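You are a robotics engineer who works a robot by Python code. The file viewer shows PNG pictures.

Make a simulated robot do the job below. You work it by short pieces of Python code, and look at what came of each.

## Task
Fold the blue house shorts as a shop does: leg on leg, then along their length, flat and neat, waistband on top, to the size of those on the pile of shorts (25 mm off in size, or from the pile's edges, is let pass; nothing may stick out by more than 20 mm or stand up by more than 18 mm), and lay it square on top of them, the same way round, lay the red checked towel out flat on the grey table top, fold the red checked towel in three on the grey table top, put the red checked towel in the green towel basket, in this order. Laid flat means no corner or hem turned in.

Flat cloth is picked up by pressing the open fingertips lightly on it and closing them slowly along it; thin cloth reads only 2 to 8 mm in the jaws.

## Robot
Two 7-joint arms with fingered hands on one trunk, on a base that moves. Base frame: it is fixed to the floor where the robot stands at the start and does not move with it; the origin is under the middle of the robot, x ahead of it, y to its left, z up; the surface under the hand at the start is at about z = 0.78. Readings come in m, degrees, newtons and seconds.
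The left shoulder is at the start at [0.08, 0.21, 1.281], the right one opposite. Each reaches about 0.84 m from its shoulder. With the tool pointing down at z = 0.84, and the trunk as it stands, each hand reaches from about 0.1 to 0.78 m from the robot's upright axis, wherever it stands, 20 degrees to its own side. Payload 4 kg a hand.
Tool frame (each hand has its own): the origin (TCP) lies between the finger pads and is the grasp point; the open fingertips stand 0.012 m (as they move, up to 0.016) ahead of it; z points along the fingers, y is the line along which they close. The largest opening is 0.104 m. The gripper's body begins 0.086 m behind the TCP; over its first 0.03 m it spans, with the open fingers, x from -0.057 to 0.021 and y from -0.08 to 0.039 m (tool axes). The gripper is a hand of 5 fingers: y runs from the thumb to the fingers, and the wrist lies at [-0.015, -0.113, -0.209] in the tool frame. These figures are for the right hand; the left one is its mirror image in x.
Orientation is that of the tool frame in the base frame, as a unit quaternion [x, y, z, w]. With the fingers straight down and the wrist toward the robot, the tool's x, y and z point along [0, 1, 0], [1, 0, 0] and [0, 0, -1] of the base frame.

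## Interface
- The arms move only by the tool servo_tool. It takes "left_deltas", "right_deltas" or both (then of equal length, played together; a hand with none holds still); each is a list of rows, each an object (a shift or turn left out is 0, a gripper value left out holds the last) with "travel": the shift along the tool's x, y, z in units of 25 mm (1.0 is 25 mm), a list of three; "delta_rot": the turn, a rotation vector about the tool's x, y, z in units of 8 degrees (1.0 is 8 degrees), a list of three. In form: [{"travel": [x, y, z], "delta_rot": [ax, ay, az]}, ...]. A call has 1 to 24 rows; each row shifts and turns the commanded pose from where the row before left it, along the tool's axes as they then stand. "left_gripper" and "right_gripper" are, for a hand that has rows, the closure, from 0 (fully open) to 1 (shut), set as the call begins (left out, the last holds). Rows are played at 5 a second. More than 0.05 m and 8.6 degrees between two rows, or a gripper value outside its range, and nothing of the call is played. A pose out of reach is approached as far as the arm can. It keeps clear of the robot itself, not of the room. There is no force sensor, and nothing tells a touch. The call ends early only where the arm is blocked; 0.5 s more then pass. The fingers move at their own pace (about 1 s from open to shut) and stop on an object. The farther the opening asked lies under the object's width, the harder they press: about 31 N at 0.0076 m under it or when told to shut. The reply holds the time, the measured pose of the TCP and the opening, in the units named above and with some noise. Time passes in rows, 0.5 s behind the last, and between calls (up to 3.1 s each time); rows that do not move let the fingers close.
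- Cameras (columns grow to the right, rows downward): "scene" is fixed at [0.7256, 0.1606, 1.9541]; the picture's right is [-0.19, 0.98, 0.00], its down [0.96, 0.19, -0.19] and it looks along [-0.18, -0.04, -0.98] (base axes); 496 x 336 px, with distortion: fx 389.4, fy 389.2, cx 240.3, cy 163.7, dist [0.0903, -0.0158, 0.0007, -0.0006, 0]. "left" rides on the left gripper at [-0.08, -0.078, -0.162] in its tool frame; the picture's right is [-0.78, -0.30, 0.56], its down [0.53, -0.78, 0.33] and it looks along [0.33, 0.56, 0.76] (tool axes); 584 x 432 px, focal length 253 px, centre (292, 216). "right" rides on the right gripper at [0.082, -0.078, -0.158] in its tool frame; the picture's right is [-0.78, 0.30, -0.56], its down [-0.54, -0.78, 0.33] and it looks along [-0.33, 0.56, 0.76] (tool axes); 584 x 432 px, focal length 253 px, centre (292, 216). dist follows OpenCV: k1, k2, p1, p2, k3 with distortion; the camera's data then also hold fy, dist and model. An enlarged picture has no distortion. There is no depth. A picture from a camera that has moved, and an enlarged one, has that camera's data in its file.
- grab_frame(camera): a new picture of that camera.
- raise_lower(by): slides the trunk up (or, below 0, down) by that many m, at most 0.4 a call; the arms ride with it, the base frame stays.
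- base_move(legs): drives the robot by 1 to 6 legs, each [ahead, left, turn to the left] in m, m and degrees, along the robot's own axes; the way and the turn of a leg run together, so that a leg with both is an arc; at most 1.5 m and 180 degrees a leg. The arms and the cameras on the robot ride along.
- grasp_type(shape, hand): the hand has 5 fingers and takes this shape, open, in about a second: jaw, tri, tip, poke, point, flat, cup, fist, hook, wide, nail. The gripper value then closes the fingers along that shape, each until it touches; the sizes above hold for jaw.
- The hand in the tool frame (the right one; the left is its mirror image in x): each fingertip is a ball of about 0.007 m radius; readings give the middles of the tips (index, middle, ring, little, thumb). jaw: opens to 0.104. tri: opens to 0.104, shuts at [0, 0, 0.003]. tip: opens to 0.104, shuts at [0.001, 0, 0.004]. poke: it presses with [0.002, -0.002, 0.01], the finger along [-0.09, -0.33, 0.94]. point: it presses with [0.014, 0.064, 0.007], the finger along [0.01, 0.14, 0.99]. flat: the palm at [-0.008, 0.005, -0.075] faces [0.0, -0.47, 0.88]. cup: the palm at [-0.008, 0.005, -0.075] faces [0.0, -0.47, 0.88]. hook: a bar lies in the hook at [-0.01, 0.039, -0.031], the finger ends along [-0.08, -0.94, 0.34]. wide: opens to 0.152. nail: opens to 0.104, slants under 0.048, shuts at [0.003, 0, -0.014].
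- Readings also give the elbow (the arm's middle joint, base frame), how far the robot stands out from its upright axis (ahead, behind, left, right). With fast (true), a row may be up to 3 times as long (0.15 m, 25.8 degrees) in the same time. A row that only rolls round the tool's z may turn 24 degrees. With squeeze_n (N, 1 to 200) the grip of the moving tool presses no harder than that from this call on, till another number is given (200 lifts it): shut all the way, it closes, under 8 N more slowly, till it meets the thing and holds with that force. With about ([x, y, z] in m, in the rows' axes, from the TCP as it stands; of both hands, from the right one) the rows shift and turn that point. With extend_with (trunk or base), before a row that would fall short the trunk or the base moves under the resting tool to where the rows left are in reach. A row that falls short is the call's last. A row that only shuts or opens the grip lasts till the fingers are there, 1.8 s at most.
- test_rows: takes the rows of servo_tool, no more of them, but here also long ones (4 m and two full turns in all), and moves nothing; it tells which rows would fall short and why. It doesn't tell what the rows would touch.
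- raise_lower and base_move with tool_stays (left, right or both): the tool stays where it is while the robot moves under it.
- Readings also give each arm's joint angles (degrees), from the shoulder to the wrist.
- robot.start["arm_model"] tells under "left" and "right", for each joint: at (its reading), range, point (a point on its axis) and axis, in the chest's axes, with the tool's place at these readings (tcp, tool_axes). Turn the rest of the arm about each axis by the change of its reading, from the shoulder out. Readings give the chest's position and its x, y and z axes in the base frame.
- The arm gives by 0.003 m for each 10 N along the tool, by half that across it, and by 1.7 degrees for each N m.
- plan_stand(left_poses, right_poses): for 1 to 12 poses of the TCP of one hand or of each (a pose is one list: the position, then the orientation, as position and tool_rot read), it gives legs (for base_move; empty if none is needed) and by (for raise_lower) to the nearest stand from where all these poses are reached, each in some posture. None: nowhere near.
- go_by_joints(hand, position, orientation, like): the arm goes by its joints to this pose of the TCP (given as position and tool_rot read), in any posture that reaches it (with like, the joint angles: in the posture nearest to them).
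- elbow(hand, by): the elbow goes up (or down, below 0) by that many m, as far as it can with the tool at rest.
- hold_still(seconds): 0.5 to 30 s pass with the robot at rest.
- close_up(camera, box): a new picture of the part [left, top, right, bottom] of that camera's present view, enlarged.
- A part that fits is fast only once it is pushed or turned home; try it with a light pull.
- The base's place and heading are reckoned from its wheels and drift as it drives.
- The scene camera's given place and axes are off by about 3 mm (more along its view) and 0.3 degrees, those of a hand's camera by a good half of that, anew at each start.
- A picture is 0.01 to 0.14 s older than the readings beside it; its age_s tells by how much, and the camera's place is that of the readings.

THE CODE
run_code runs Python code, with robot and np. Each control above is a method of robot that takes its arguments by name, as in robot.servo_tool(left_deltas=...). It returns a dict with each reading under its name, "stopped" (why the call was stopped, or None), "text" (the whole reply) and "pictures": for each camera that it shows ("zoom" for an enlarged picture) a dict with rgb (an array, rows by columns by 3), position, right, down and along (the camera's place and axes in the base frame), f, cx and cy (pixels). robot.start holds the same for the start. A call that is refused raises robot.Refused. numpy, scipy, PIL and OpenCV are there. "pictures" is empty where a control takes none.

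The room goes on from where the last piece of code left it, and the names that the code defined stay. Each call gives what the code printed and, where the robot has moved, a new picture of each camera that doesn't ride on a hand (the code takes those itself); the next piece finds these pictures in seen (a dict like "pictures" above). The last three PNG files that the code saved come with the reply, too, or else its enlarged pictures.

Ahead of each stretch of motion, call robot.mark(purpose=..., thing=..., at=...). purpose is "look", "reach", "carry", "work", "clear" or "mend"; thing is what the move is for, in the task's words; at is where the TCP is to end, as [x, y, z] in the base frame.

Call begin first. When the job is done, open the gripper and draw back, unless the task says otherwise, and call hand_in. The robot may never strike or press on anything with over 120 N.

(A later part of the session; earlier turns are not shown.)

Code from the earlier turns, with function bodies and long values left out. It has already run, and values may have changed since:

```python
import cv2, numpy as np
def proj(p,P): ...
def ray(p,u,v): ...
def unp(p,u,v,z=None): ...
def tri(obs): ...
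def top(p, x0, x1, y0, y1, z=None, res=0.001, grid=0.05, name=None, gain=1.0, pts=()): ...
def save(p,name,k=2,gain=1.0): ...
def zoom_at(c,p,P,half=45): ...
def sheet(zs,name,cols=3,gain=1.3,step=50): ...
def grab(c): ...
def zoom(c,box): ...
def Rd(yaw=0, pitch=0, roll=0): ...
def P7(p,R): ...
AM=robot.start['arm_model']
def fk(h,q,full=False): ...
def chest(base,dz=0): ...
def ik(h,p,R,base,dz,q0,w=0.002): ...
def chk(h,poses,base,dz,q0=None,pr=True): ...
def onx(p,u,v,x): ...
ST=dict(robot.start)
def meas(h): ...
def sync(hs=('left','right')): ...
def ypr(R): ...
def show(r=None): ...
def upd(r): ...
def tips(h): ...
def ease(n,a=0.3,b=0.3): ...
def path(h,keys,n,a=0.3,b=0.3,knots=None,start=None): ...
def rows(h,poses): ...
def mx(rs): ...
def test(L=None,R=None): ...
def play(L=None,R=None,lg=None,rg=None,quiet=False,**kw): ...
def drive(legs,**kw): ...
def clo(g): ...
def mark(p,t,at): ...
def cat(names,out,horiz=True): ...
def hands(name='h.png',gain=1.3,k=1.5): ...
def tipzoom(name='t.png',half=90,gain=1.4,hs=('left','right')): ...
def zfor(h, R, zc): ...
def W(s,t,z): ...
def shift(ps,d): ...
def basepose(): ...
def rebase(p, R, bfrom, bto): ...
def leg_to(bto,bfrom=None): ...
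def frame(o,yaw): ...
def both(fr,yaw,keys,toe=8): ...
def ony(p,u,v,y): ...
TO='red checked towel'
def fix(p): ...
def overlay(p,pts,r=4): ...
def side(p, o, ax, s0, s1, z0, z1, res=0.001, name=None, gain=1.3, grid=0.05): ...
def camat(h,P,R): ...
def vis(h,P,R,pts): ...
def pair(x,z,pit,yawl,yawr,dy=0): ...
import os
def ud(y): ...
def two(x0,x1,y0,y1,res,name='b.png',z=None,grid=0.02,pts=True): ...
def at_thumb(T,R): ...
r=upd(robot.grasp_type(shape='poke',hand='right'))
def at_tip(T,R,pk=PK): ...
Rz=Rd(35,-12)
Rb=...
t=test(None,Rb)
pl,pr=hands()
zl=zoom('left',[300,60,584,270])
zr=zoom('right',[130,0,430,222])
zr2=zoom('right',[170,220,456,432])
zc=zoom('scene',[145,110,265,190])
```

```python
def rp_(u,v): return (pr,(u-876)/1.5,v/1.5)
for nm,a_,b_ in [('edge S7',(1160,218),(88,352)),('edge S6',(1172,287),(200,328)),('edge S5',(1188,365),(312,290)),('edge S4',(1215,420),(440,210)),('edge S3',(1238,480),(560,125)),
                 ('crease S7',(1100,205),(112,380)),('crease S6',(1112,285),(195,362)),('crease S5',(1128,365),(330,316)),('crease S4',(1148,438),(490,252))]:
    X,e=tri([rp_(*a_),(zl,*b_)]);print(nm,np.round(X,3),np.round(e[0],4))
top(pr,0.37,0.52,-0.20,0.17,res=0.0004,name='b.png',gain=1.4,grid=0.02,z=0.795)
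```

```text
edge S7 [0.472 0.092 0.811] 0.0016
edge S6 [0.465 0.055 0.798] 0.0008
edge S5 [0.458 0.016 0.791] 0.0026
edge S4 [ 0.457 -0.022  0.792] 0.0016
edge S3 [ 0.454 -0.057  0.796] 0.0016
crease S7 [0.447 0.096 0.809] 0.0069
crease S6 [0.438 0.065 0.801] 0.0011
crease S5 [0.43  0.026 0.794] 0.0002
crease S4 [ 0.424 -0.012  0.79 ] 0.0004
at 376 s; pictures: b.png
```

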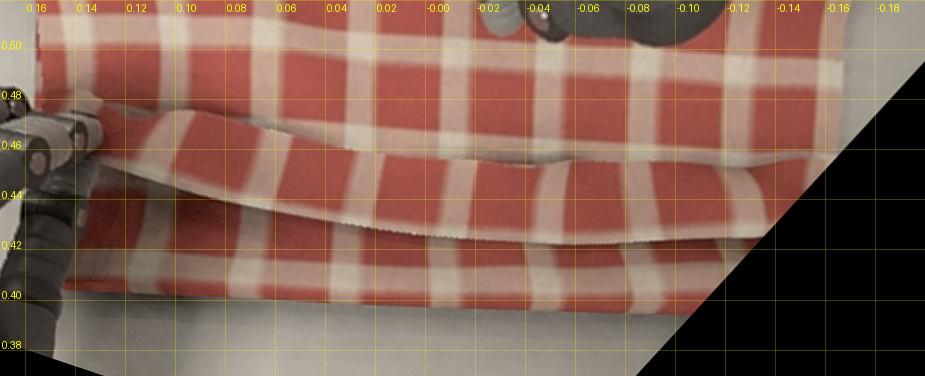

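```python
R0=Rd(20,-20);R1_=Rd(45,-20)
Ra=path('right',[at_tip([0.497,0.06,0.812],R0),at_tip([0.490,0.076,0.7945],R0)],7,0.3,0.25)
Rb=path('right',[at_tip([0.472,0.076,0.7945],R0),at_tip([0.456,0.068,0.797],R0),at_tip([0.445,0.04,0.795],Rd(28,-20)),at_tip([0.437,0.0,0.7935],Rd(38,-20)),at_tip([0.434,-0.05,0.793],R1_)],12,0.15,0.25,start=Ra[-1])
t=test(None,Ra+Rb);assert 'every row is in reach' in t
mark('work',TO,[0.43,-0.15,0.80])
play(None,Ra+Rb)
pl,pr=hands()
zl=zoom('left',[400,70,584,230]);sheet([zl],'a.png',cols=1,gain=1.6)
zc=zoom('scene',[115,85,285,215]);top(zc,0.33,0.63,-0.24,0.22,res=0.0006,name='c.png',gain=1.2,grid=0.02)
```

```text
R max (np.float64(0.022), np.float64(4.3))
every row is in reach
right fingertips at the last pose, as now bent (base frame): [[0.432, -0.053, 0.795], [0.449, -0.051, 0.844], [0.46, -0.063, 0.853], [0.469, -0.071, 0.86], [0.437, -0.042, 0.838]]
l [0.4522 0.1326 0.8159] [-5.9 45.1 -0.1] open 0.0 dcmd [ 0.2  0.6 -0.1] q [-46 -48  11 101  59  38 -38]
r [ 0.4336 -0.0544  0.7988] [ 45.1 -19.8   0. ] open 0.0 dcmd [0.9 0.3 0.1] q [-29   8 -11  98   4 -89  -6]
t 380.6 base [0.0981, -0.0652, -1.0] chest z 1.2297
at 381 s; pictures: scene, h.png, a.png, c.png
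```

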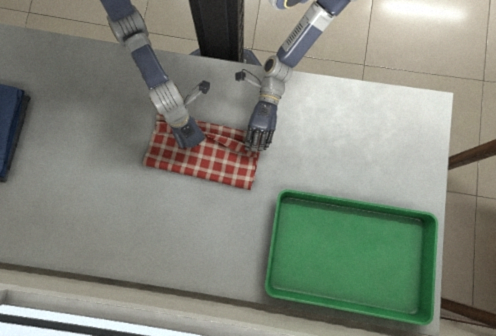

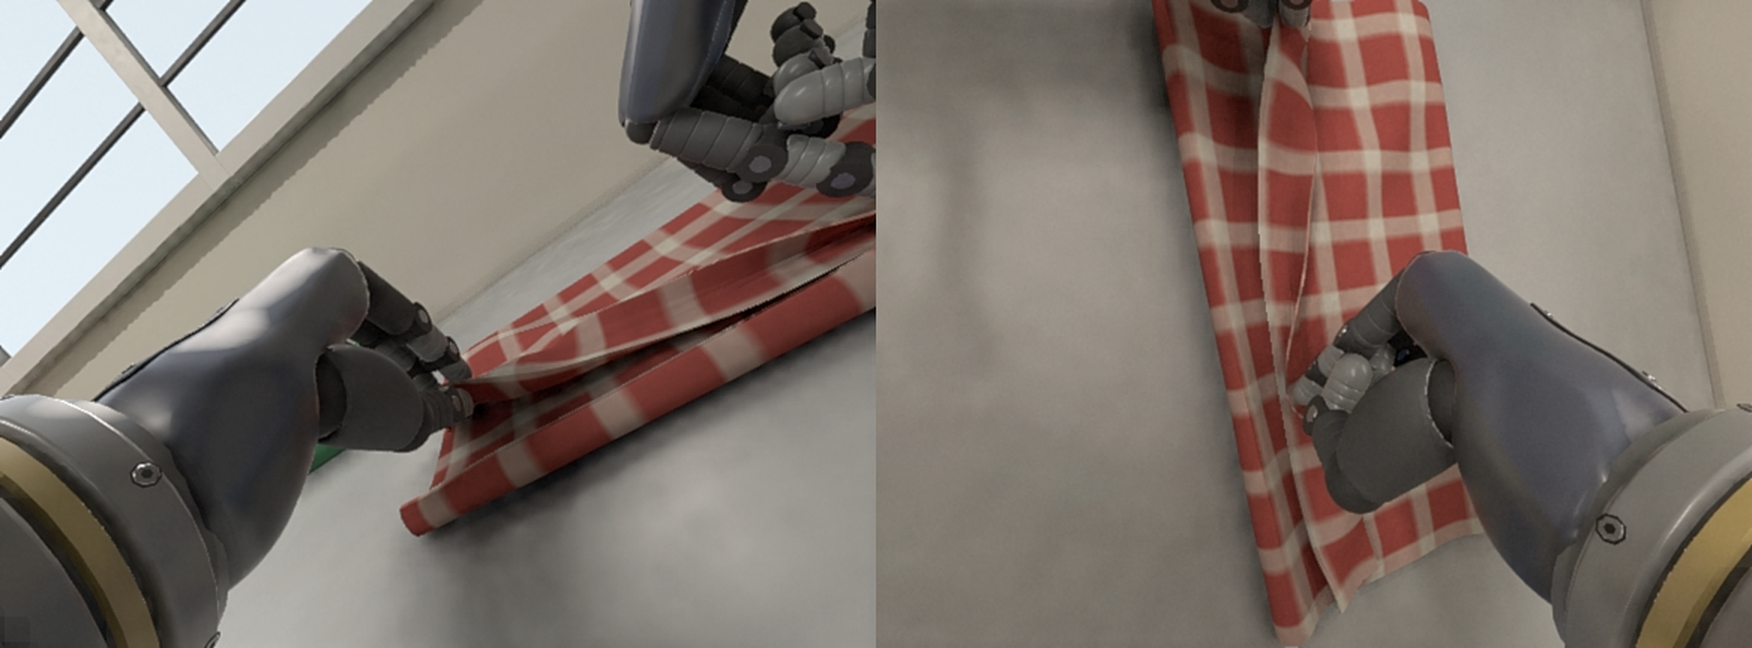

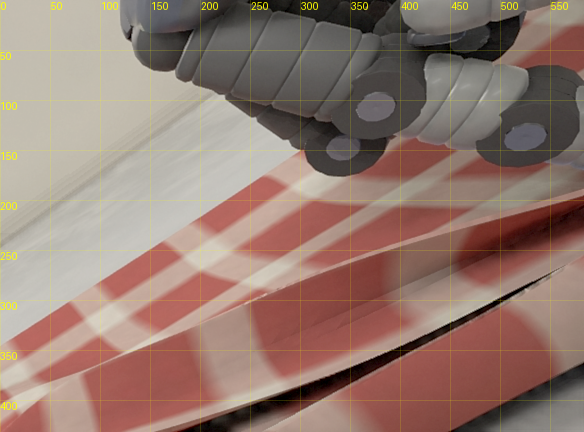

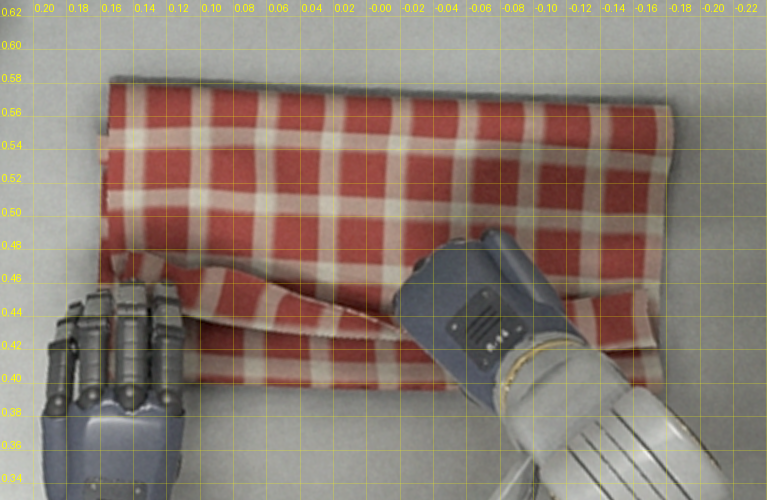

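```python
zr=zoom('right',[230,210,350,330]);zr2=zoom('right',[240,320,390,432]);zl=zoom('left',[520,110,584,190])
sheet([zr,zr2,zl],'a.png',cols=2,gain=1.8)
```

```text
at 381 s; pictures: a.png
```

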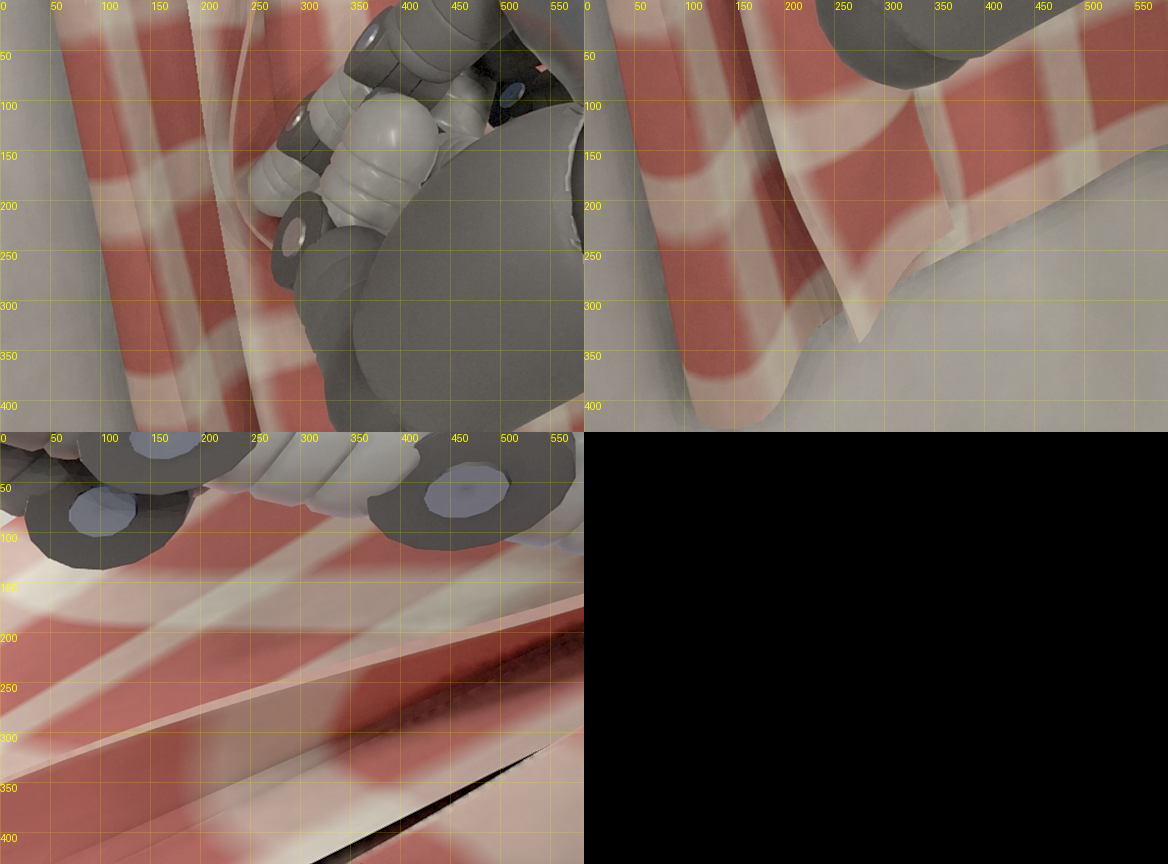

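```python
Rb=path('right',[at_tip([0.428,-0.08,0.7925],R1_),at_tip([0.4255,-0.13,0.7925],R1_),at_tip([0.423,-0.146,0.7945],Rd(35,-18)),at_tip([0.414,-0.150,0.802],Rd(28,-15)),at_tip([0.400,-0.151,0.808],Rd(25,-12))],12,0.2,0.3,knots=[0,0.2,0.55,0.72,0.86,1])
t=test(None,Rb);assert 'every row is in reach' in t
play(None,Rb)
pl,pr=hands()
zc=zoom('scene',[115,85,285,215]);top(zc,0.33,0.63,-0.24,0.22,res=0.0006,name='c.png',gain=1.2,grid=0.02)
```

```text
R max (np.float64(0.017), np.float64(6.4))
every row is in reach
right fingertips at the last pose, as now bent (base frame): [[0.397, -0.152, 0.81], [0.406, -0.16, 0.86], [0.412, -0.175, 0.868], [0.417, -0.186, 0.876], [0.4, -0.146, 0.854]]
l [0.4519 0.1323 0.816 ] [-6.  45.1  0. ] open 0.0 dcmd [-0.1  0.3  0. ] q [-46 -48  11 101  59  38 -38]
r [ 0.3969 -0.1546  0.8129] [ 25.  -12.   -0.2] open 0.0 dcmd [ 0.4  0.7 -0.1] q [-20 -16  -5 120  -1 -80  -1]
t 383.5 base [0.0981, -0.0652, -1.0] chest z 1.2297
at 384 s; pictures: scene, h.png, c.png
```

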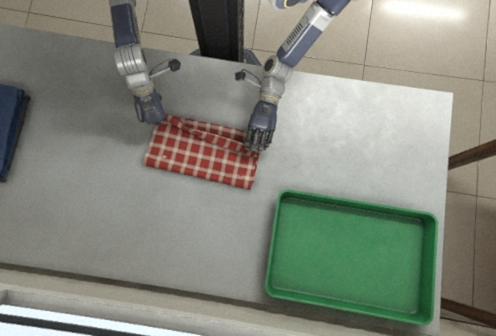

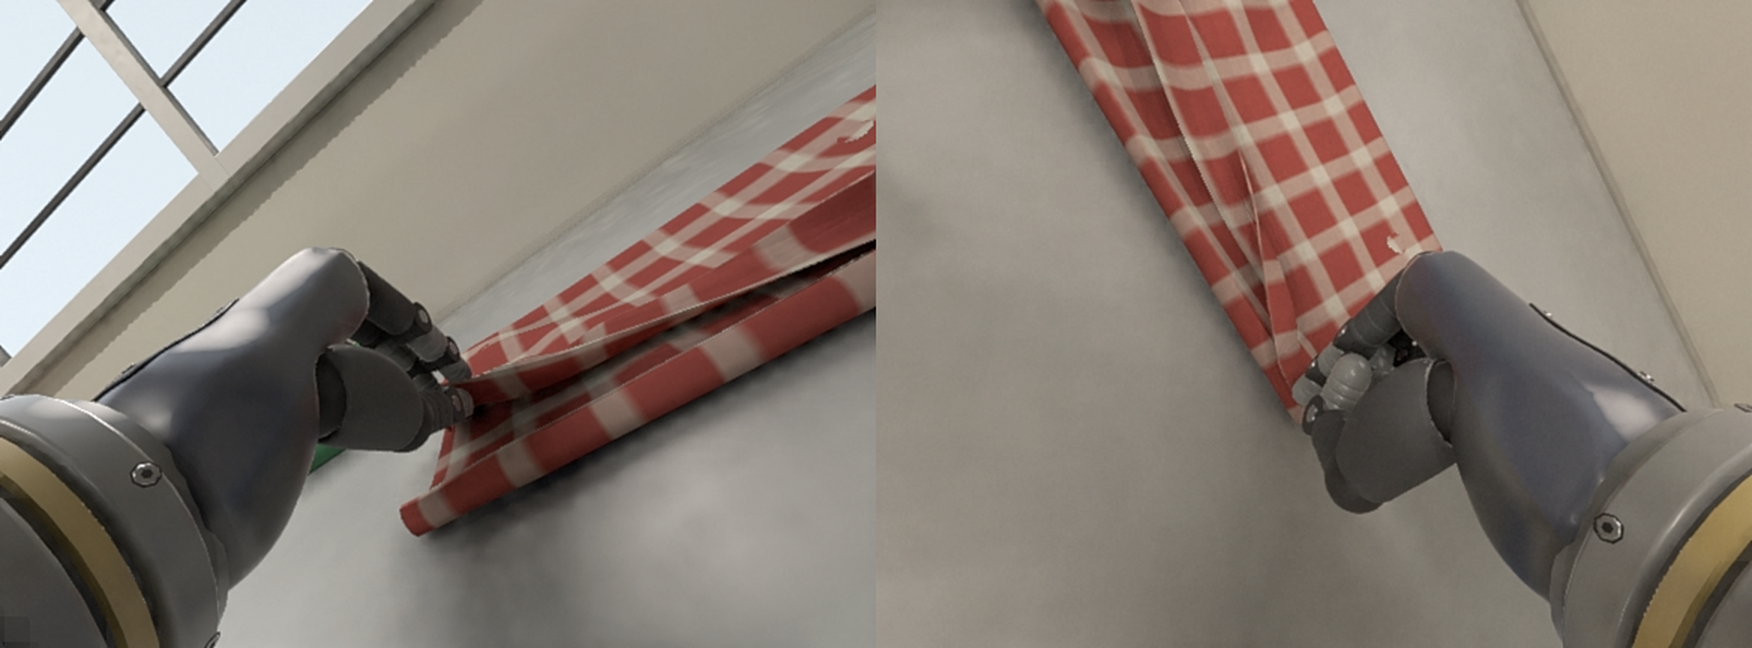

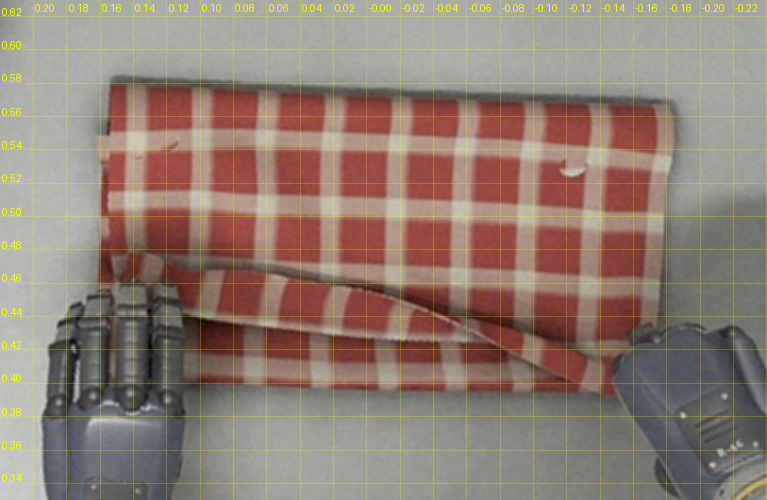

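```python
Rv=Rd(25,12)
Rb=path('right',[at_tip([0.418,-0.142,0.81],Rd(25,-4)),at_tip([0.432,-0.115,0.797],Rd(25,6)),at_tip([0.431,-0.085,0.793],Rv),at_tip([0.431,-0.03,0.793],Rv),at_tip([0.434,0.015,0.793],Rv)],15,0.2,0.25,knots=[0,0.16,0.36,0.54,0.79,1])
L=path('left',[([0.445,0.134,0.84],Rd(-7,42)),([0.43,0.29,0.885],Rd(-22,22))],15,0.25,0.3,knots=[0,0.25,1])
t=test(L,Rb);assert 'every row is in reach' in t
mark('work',TO,[0.41,0.145,0.81])
play(L,Rb,lg=clo(0.035))
pl,pr=hands()
zc=zoom('scene',[115,85,285,215]);top(zc,0.33,0.63,-0.24,0.22,res=0.0006,name='c.png',gain=1.2,grid=0.02)
top(pr,0.37,0.52,0.0,0.20,res=0.0003,name='b.png',gain=1.4,grid=0.02,z=0.79,pts=tips('right')[:1])
```

```text
L max (np.float64(0.026), np.float64(3.0))
R max (np.float64(0.02), np.float64(4.3))
every row is in reach
left fingertips at the last pose, as now bent (base frame): [[0.435, 0.281, 0.883], [0.44, 0.299, 0.883], [0.439, 0.317, 0.885], [0.443, 0.331, 0.897], [0.425, 0.292, 0.879]]
right fingertips at the last pose, as now bent (base frame): [[0.43, 0.013, 0.792], [0.421, -0.003, 0.84], [0.424, -0.019, 0.848], [0.426, -0.032, 0.854], [0.417, 0.012, 0.835]]
l [0.4299 0.2909 0.8851] [-21.8  22.1  -0.2] open 0.0348 dcmd [-0.1  0.9  0.1] q [-44 -64  60 110 -68  35 108]
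r [0.4291 0.0111 0.7951] [25.2 12.  -0. ] open 0.0 dcmd [ 0.1  1.1 -0.5] q [-19  -9 -36 101 -33 -52  37]
t 389.5 base [0.0981, -0.0652, -1.0] chest z 1.2303
at 390 s; pictures: scene, h.png, c.png, b.png
```

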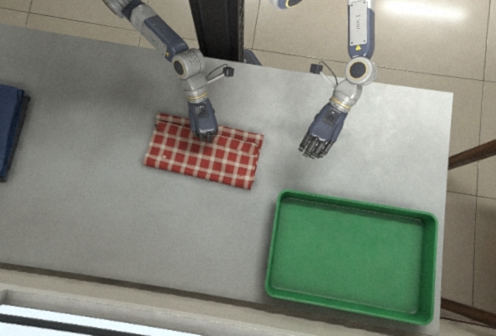

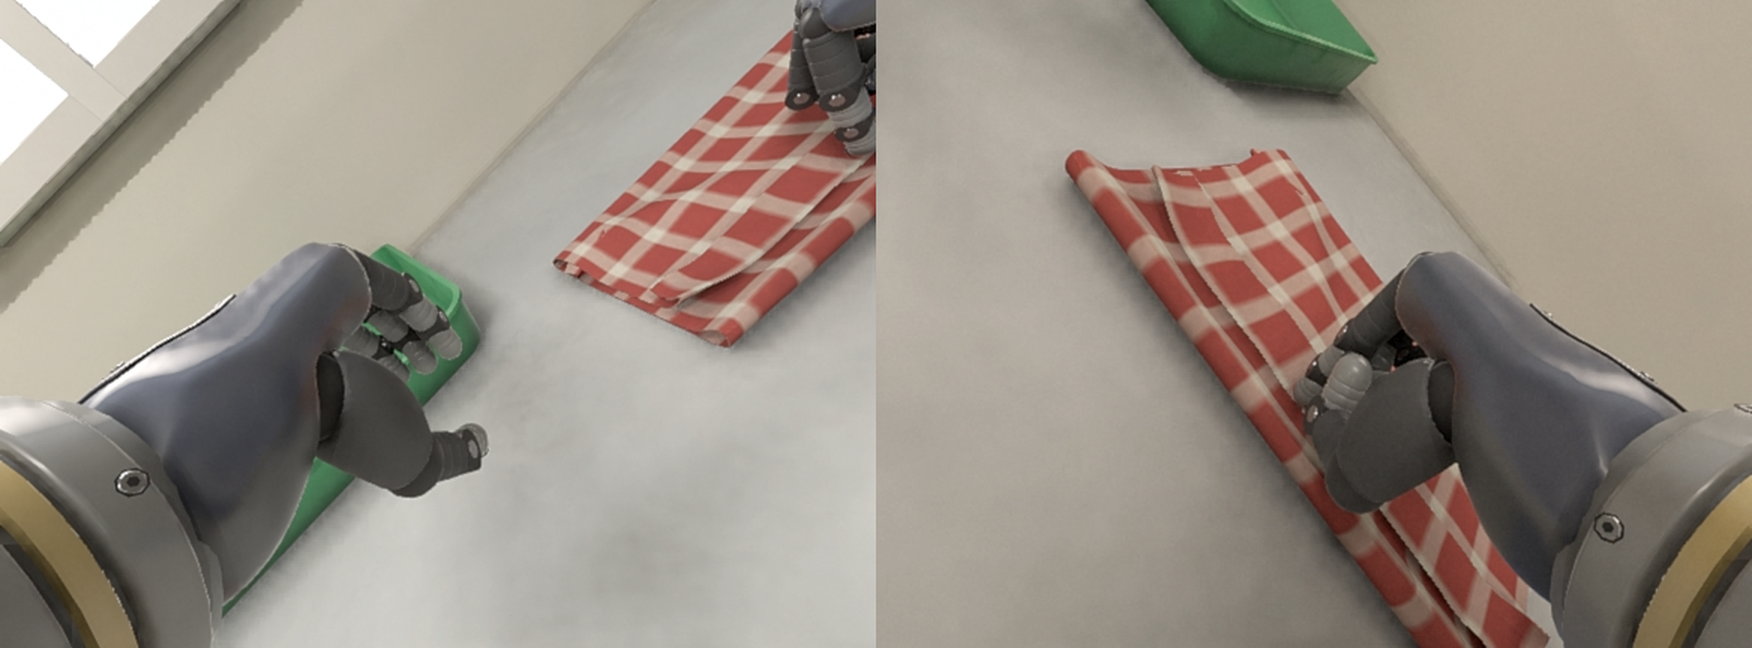

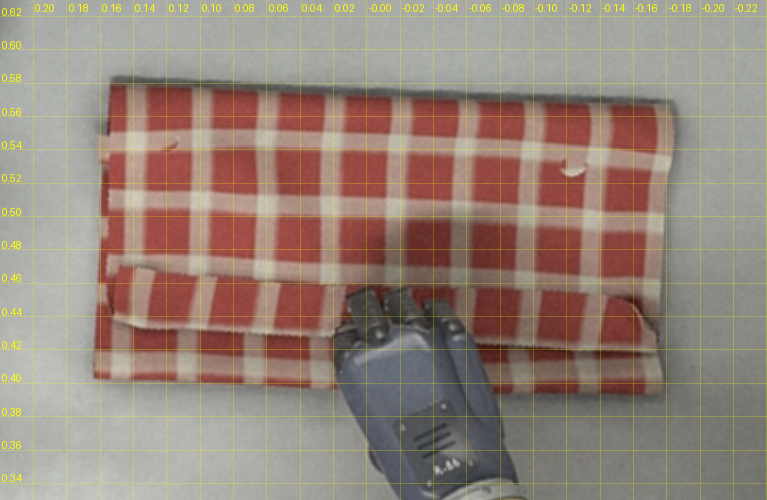

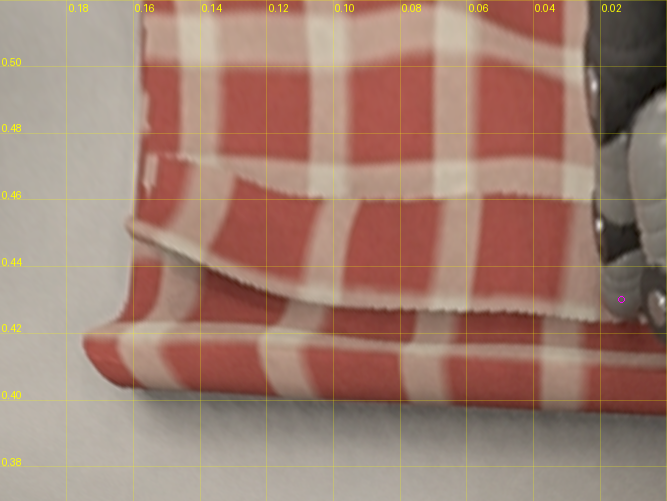

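```python
show()
zc=zoom('scene',[115,85,285,215]);top(zc,0.33,0.63,-0.24,0.22,res=0.0006,name='c.png',gain=1.2,grid=0.02)
pl,pr=hands()
s=grab('scene'); save(s['rgb'],'s.png') if True else None
import inspect
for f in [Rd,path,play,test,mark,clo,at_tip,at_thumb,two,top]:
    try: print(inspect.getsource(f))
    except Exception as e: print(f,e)
```

```text
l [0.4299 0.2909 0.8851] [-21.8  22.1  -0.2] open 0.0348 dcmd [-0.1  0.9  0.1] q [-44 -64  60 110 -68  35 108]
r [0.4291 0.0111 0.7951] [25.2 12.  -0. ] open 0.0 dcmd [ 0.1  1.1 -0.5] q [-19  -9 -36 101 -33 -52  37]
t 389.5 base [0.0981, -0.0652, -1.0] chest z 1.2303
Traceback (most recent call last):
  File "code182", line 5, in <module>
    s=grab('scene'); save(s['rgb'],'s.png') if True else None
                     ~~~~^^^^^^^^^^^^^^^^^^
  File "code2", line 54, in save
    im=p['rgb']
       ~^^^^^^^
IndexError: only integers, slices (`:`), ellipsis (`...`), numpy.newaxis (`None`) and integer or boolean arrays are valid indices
at 390 s; pictures: c.png, h.png
```

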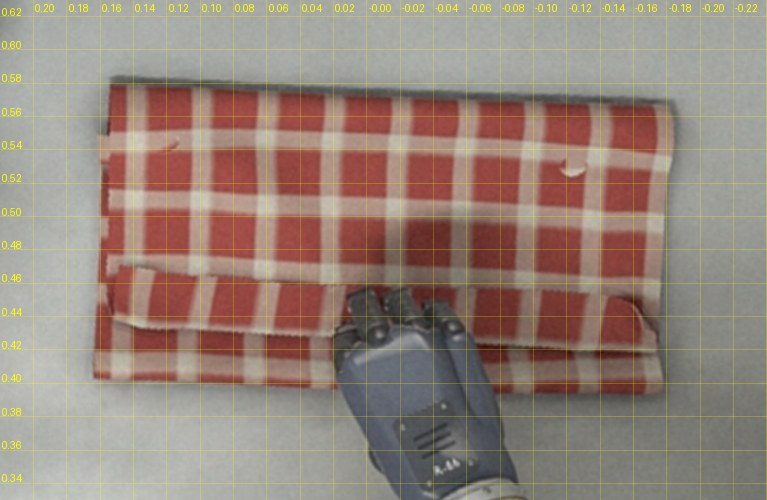

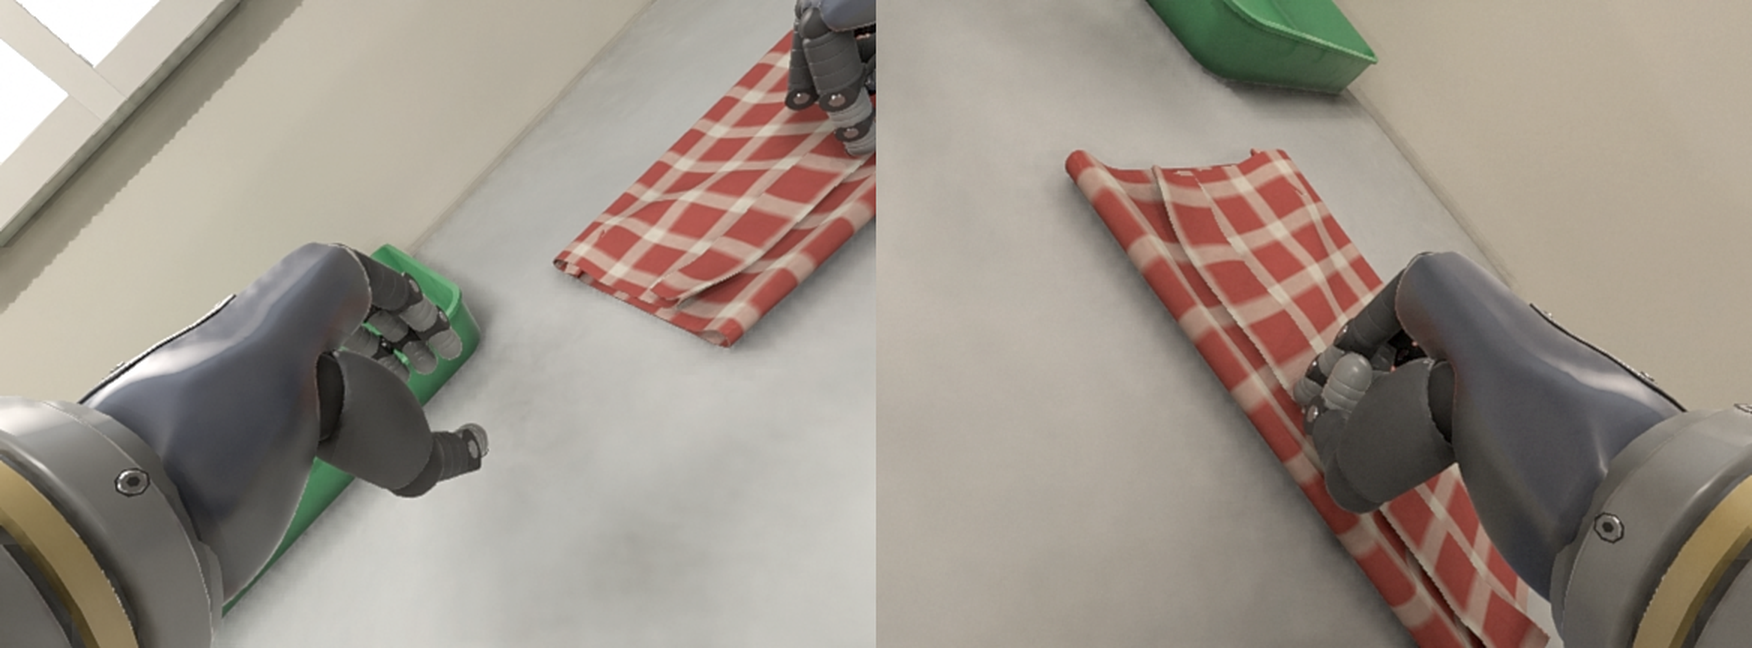

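```python
s=grab('scene'); save(s,'s.png')
```

```text
at 390 s; pictures: s.png
```

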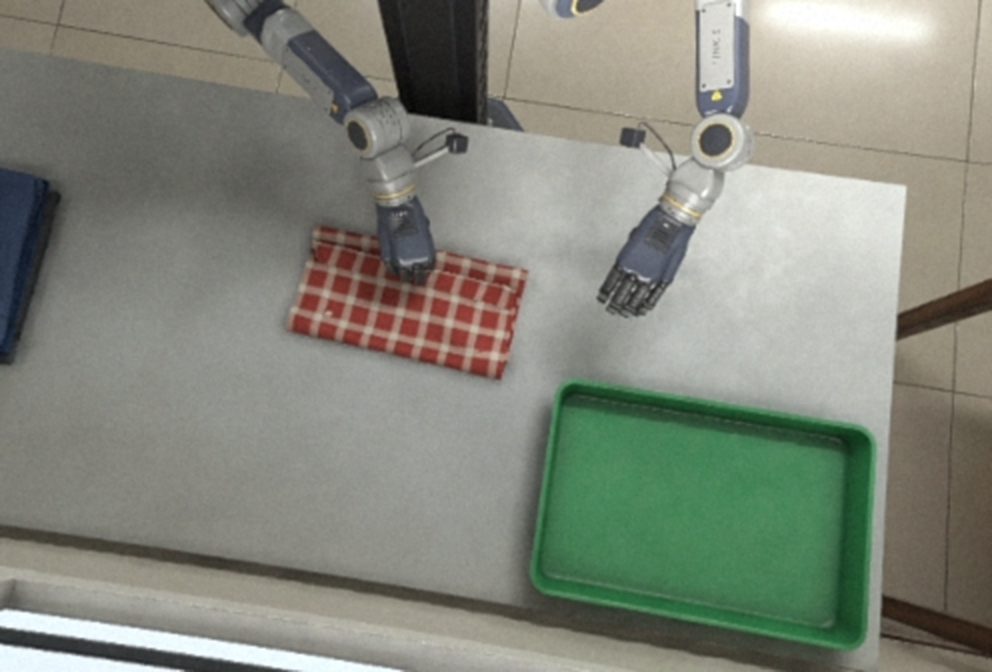

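```python
pl,pr=hands()
z1=zoom_at('left',pl,[0.445,0.15,0.79],45)
z2=zoom_at('right',pr,[0.445,0.15,0.79],45)
z3=zoom_at('right',pr,[0.435,-0.16,0.79],70)
sc=grab('scene')
z4=zoom_at('scene',sc,[0.435,-0.15,0.79],25)
z5=zoom_at('scene',sc,[0.445,0.135,0.79],25)
sheet([z1,z2,z3,z4,z5],'z.png',cols=3)
os.remove('h.png')
```

```text
at 390 s; pictures: z.png
```

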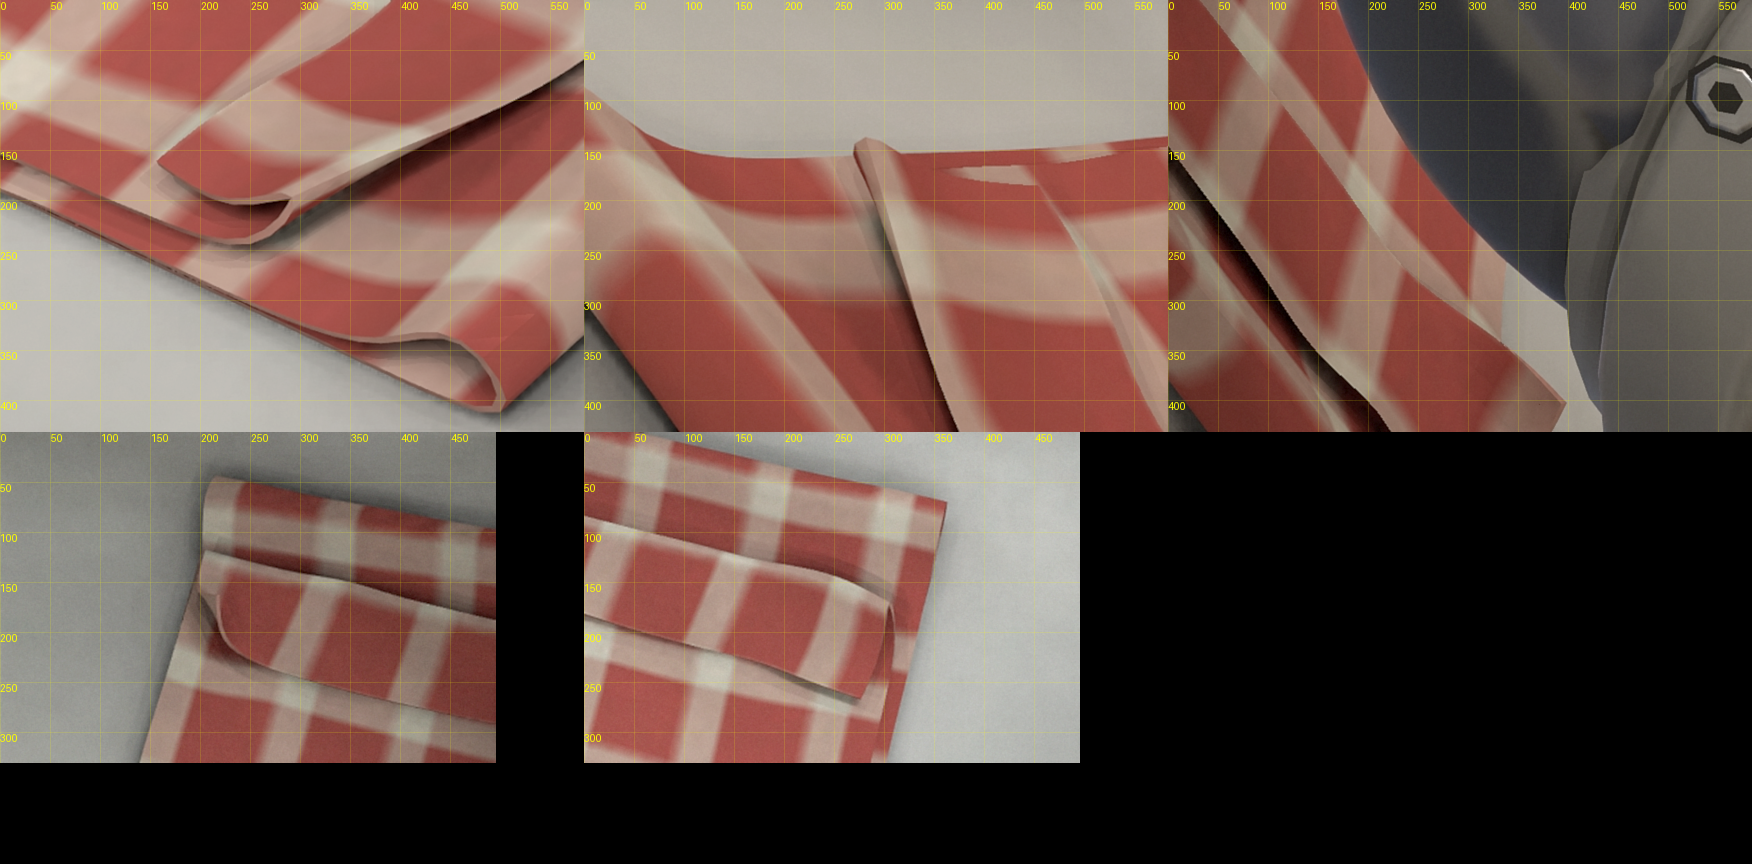

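```python
for nm,a in [('R corner',[(z3,(395,403)),(z4,(222,205))]),('L corner',[(z1,(157,161)),(z5,(278,266))]),('L crease',[(z1,(290,198)),(z5,(305,172)),(z2,(275,143))])]:
    try: print(nm,tri(*[x for x in a]))
    except Exception as e:
        try: print(nm,tri(a))
        except Exception as e2: print(e,e2)
z6=zoom_at('right',pr,[0.425,-0.17,0.80],50)
z7=zoom_at('left',pl,[0.435,-0.16,0.80],45)
sheet([z6,z7],'z.png',cols=2)
```

```text
tri() takes 1 positional argument but 2 were given not enough values to unpack (expected 3, got 2)
tri() takes 1 positional argument but 2 were given not enough values to unpack (expected 3, got 2)
tri() takes 1 positional argument but 3 were given not enough values to unpack (expected 3, got 2)
at 390 s; pictures: z.png
```

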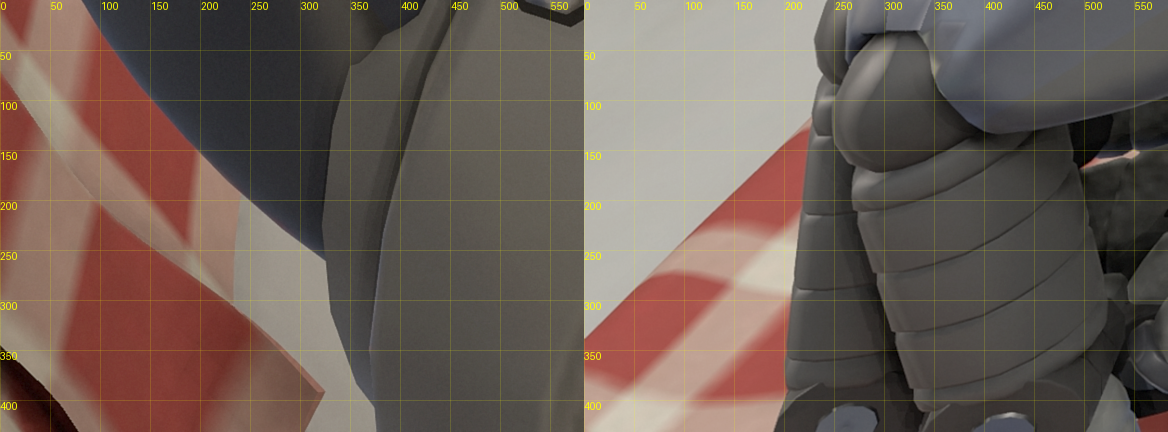

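```python
for nm,a in [('R corner',[(z3,395,403),(z4,222,205)]),('R corner b',[(z3,395,403),(z4,220,165)]),('R hem 2',[(z3,232,262),(z4,285,243)]),('L corner',[(z1,157,161),(z5,278,266)]),('L crease',[(z1,290,198),(z5,305,172),(z2,275,143)]),('L flap low',[(z1,245,243),(z5,308,215)]),('L near fold top',[(z1,450,337),(z5,357,100)])]:
    X,e=tri(a);print(nm,np.round(X,4),np.round(e,4))
print(tips('right'),tips('left'))
```

```text
R corner [ 0.4471 -0.1596  0.8045] [0.0068 0.0068]
R corner b [ 0.4397 -0.1577  0.8097] [0.0015 0.0015]
R hem 2 [ 0.4543 -0.139   0.7866] [0.0029 0.0029]
L corner [0.473  0.1485 0.7893] [0.001 0.001]
L crease [0.4426 0.1527 0.7983] [0.0013 0.0017 0.0017]
L flap low [0.4537 0.1546 0.784 ] [0.0013 0.0013]
L near fold top [0.4151 0.1622 0.7912] [0.0024 0.0024]
[[ 0.4302  0.0137  0.7917]
 [ 0.4204 -0.0026  0.84  ]
 [ 0.4233 -0.019   0.8476]
 [ 0.4248 -0.0318  0.8536]
 [ 0.4165  0.0122  0.834 ]] [[0.4493 0.2767 0.8903]
 [0.4565 0.2921 0.8908]
 [0.4617 0.3079 0.894 ]
 [0.4653 0.3224 0.9065]
 [0.4086 0.2995 0.8723]]
at 390 s; pictures: none, as the robot has not moved
```

```python
print(AM['left']['range'],AM['right']['range'])
b=basepose()
qR=ST['right_joints'] if 'right_joints' in ST else None
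print([k for k in ST.keys()])
print('right')
chk('right',[([0.44,-0.165,0.85],Rd(-30,-5)),([0.435,-0.157,0.798],Rd(-30,-8)),([0.40,-0.16,0.83],Rd(20,30))],b,-0.05,[-19,-9,-36,101,-33,-52,37])
print('left')
for q0 in ([-44,-64,60,110,-68,35,108],[25,-5,-22,115,5,-72,-12]):
    chk('left',[([0.40,0.1,0.87],Rd(-40,0)),([0.39,-0.03,0.81],Rd(-45,-10)),([0.39,0.1,0.805],Rd(-45,-10)),([0.40,0.22,0.805],Rd(-45,-10))],b,-0.05,q0)
```

```text
[[-107.0, 107.0], [-66.0, 124.0], [-147.0, 147.0], [2.0, 147.0], [-164.0, 164.0], [-115.0, 115.0], [-172.0, 172.0]] [[-107.0, 107.0], [-66.0, 124.0], [-147.0, 147.0], [2.0, 147.0], [-164.0, 164.0], [-115.0, 115.0], [-172.0, 172.0]]
['stopped', 'text', 'clock', 'left_position', 'left_tool_rot', 'left_opening', 'left_shape', 'left_fingertips', 'left_joint angles', 'left_elbow', 'right_position', 'right_tool_rot', 'right_opening', 'right_shape', 'right_fingertips', 'right_joint angles', 'right_elbow', 'trunk travel left (down, up)', 'robot x, y, heading', 'stands out', 'chest position', 'chest axes', 'pictures', 'arm_model', "left joints allow a turn about the tool's z of", "right joints allow a turn about the tool's z of", 'cut short', 'right hand out of reach, approached as far as the arm can']
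right
r [ 0.44  -0.165  0.85 ] err 0.000 0.0 marg 21 [ 32. -11. -66. 117. -37. -94.  53.] [ 0.11 -0.26  0.94]
r [ 0.435 -0.157  0.798] err 0.000 0.0 marg 34 [ 37. -19. -63. 109. -39. -81.  50.] [ 0.08 -0.22  0.95]
r [ 0.4  -0.16  0.83] err 0.000 0.0 marg 18 [-18. -48.  -5. 117. -47.  -2.  44.] [-0.05 -0.35  1.05]
left
l [0.4  0.1  0.87] err 0.000 0.0 marg 16 [ -25.  -26.   31.  131. -144.   78.  143.] [0.04 0.2  0.97]
l [ 0.39 -0.03  0.81] err 0.005 3.8 marg 0 [ -68.  -16.   34.  117. -164.   76.  172.] [0.14 0.23 0.95]
l [0.39  0.1   0.805] err 0.000 0.0 marg 13 [ -38.  -26.   32.  121. -151.   75.  146.] [0.06 0.23 0.97]
l [0.4   0.22  0.805] err 0.000 0.0 marg 32 [ -51.  -34.   64.  112. -129.   78.  129.] [0.06 0.27 0.99]
l [0.4  0.1  0.87] err 0.000 0.0 marg 16 [  0. -22.  13. 131.  33. -84. -46.] [0.05 0.14 0.96]
l [ 0.39 -0.03  0.81] err 0.000 0.0 marg 30 [-18. -14. -12. 117.   4. -78. -15.] [0.1  0.18 0.94]
l [0.39  0.1   0.805] err 0.000 0.0 marg 26 [-18. -22.  19. 121.  25. -80. -42.] [0.06 0.18 0.96]
l [0.4   0.22  0.805] err 0.000 0.0 marg 24 [-29. -17.  57. 112.  39. -91. -65.] [0.09 0.18 0.95]
at 390 s; pictures: none, as the robot has not moved
```

```python
L=path('left',[([0.39,0.10,0.87],Rd(-40,0)),([0.39,-0.04,0.815],Rd(-45,-10))],14)
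L+=path('left',[([0.40,0.22,0.805],Rd(-45,-10))],10,start=L[-1])
R=path('right',[([0.43,0.0,0.83],Rd(20,12)),([0.44,-0.165,0.85],Rd(-25,0))],10)
R+=path('right',[([0.40,-0.16,0.83],Rd(20,30))],14,start=R[-1])
test(L,R)
qa=np.array(ST['left_joint angles'],float)
c,Rc=chest(b,-0.05)
qb=ik('left',[0.38,0.14,0.89],Rd(-40,3),b,-0.05,[0,-15,10,115,20,-75,-30])[0];print(np.round(qb))
for s_ in np.linspace(0,1,9):
    T,RT=fk('left',qa+(qb-qa)*s_);print(np.round(Rc@T+c,3),np.round((Rc@RT)[:,2],2))
```

```text
L max (np.float64(0.037), np.float64(5.1))
R max (np.float64(0.031), np.float64(7.6))
left hand would fall short: row 11, 12, 13 (row 11: joint 5, 7 at its end (1 is at the shoulder); short by 0.02 m and 1.0 degrees; another posture of the arm reaches the last pose; with extend_with the robot looks for a place from which the rows are in reach)
left fingertips at the last pose, as now bent (base frame): [[0.412, 0.2, 0.797], [0.425, 0.212, 0.797], [0.436, 0.222, 0.801], [0.45, 0.23, 0.812], [0.381, 0.239, 0.806]]
right fingertips at the last pose, as now bent (base frame): [[0.402, -0.156, 0.828], [0.378, -0.177, 0.868], [0.378, -0.194, 0.874], [0.377, -0.207, 0.879], [0.377, -0.161, 0.864]]
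[-20. -32.  42. 134.  52. -81. -47.]
[0.429 0.291 0.886] [ 0.35 -0.14 -0.93]
[0.476 0.304 0.932] [ 0.6  -0.02 -0.8 ]
[0.496 0.336 0.959] [ 0.69  0.17 -0.71]
[0.491 0.366 0.959] [ 0.62  0.33 -0.71]
[0.473 0.373 0.933] [ 0.45  0.39 -0.8 ]
[0.449 0.347 0.898] [ 0.27  0.34 -0.9 ]
[0.427 0.29  0.873] [ 0.12  0.22 -0.97]
[0.405 0.216 0.869] [ 0.04  0.09 -1.  ]
[0.38 0.14 0.89] [ 0.04 -0.03 -1.  ]
at 390 s; pictures: scene
```

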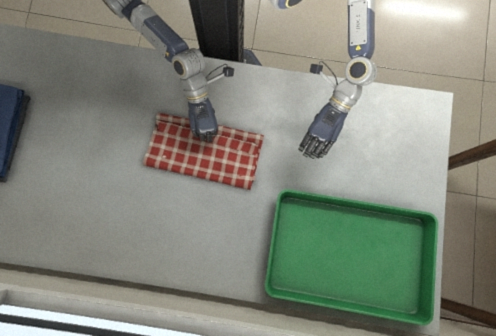

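```python
mark('mend','red checked towel',[0.44,-0.165,0.845])
R=path('right',[([0.43,0.0,0.825],Rd(22,12)),([0.438,-0.10,0.85],Rd(-5,4)),([0.44,-0.165,0.845],Rd(-25,-3))],9)
t=test(None,R)
assert 'every row is in reach' in t
play(None,R,quiet=True)
upd(robot.grasp_type(shape='jaw',hand='right'))
mark('mend','red checked towel',[0.385,0.10,0.88])
r=upd(robot.go_by_joints(hand='left',position=[0.385,0.10,0.88],orientation=list(Rd(-40,-3).as_quat()),like=[-10,-22,20,128,35,-82,-45]))
sync();show(r)
pl,pr=hands()
```

```text
R max (np.float64(0.035), np.float64(8.7))
every row is in reach
right fingertips at the last pose, as now bent (base frame): [[0.442, -0.162, 0.842], [0.435, -0.171, 0.892], [0.426, -0.185, 0.9], [0.42, -0.195, 0.907], [0.442, -0.158, 0.886]]
Traceback (most recent call last):
  File "code189", line 6, in <module>
    play(None,R,quiet=True)
    ~~~~^^^^^^^^^^^^^^^^^^^
  File "code9", line 52, in play
    r=upd(robot.servo_tool(**kw))
          ~~~~~~~~~~~~~~~~^^^^^^
Refused: row 4 steps farther than a row can; nothing moved
at 390 s; pictures: scene
```

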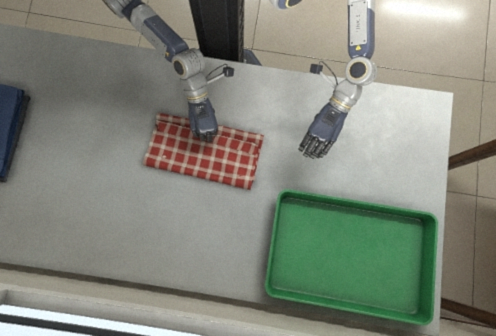

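```python
R=path('right',[([0.43,0.0,0.825],Rd(22,12)),([0.438,-0.10,0.85],Rd(-5,4)),([0.44,-0.165,0.845],Rd(-25,-3))],11)
t=test(None,R)
assert 'every row is in reach' in t
play(None,R,quiet=True)
upd(robot.grasp_type(shape='jaw',hand='right'))
mark('mend','red checked towel',[0.385,0.10,0.88])
r=upd(robot.go_by_joints(hand='left',position=[0.385,0.10,0.88],orientation=list(Rd(-40,-3).as_quat()),like=[-10,-22,20,128,35,-82,-45]))
sync();show(r)
pl,pr=hands()
```

```text
R max (np.float64(0.029), np.float64(7.1))
every row is in reach
right fingertips at the last pose, as now bent (base frame): [[0.442, -0.163, 0.842], [0.436, -0.171, 0.892], [0.426, -0.185, 0.9], [0.42, -0.195, 0.907], [0.443, -0.158, 0.886]]
l [0.3852 0.0999 0.88  ] [-39.9  -2.9   0.2] open 0.0348 dcmd [0. 0. 0.] q [-10 -24  19 135  31 -86 -40]
r [ 0.4407 -0.1643  0.8447] [-25.2  -3.1   0.1] open 0.0975 dcmd [0. 0. 0.] q [ -8  -8 -31 118 -34 -92  55]
t 397.3 base [0.0981, -0.0652, -1.0] chest z 1.2298
at 397 s; pictures: scene, h.png
```

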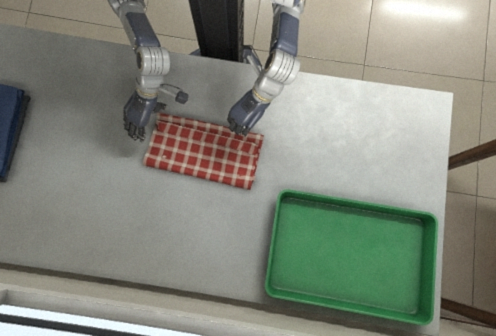

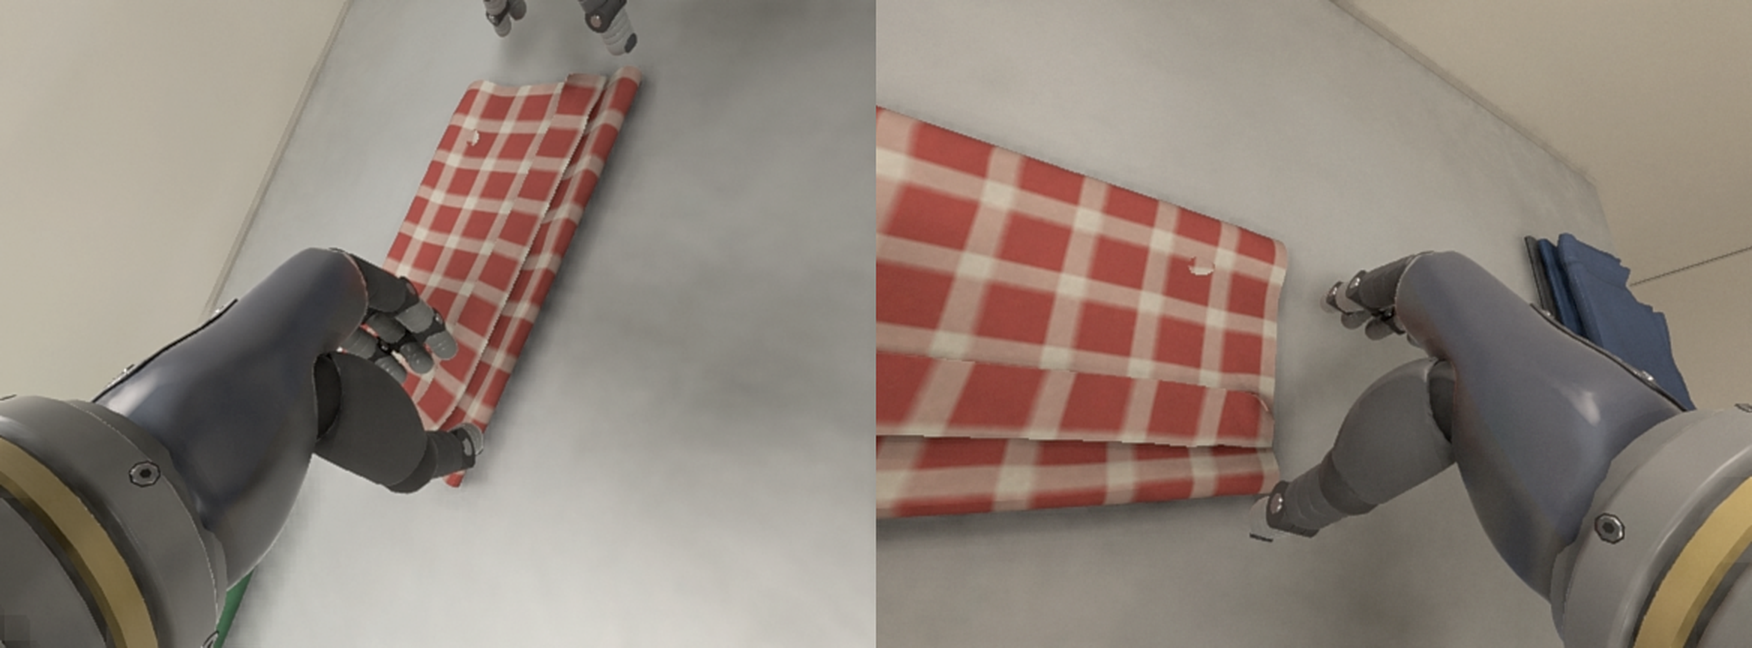

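```python
z1=zoom_at('left',pl,[0.435,-0.15,0.795],35)
z2=zoom_at('right',pr,[0.435,-0.15,0.795],50)
sc=grab('scene')
z3=zoom_at('scene',sc,[0.435,-0.15,0.79],25)
sheet([z1,z2,z3],'z.png',cols=3)
```

```text
at 400 s; pictures: z.png
```

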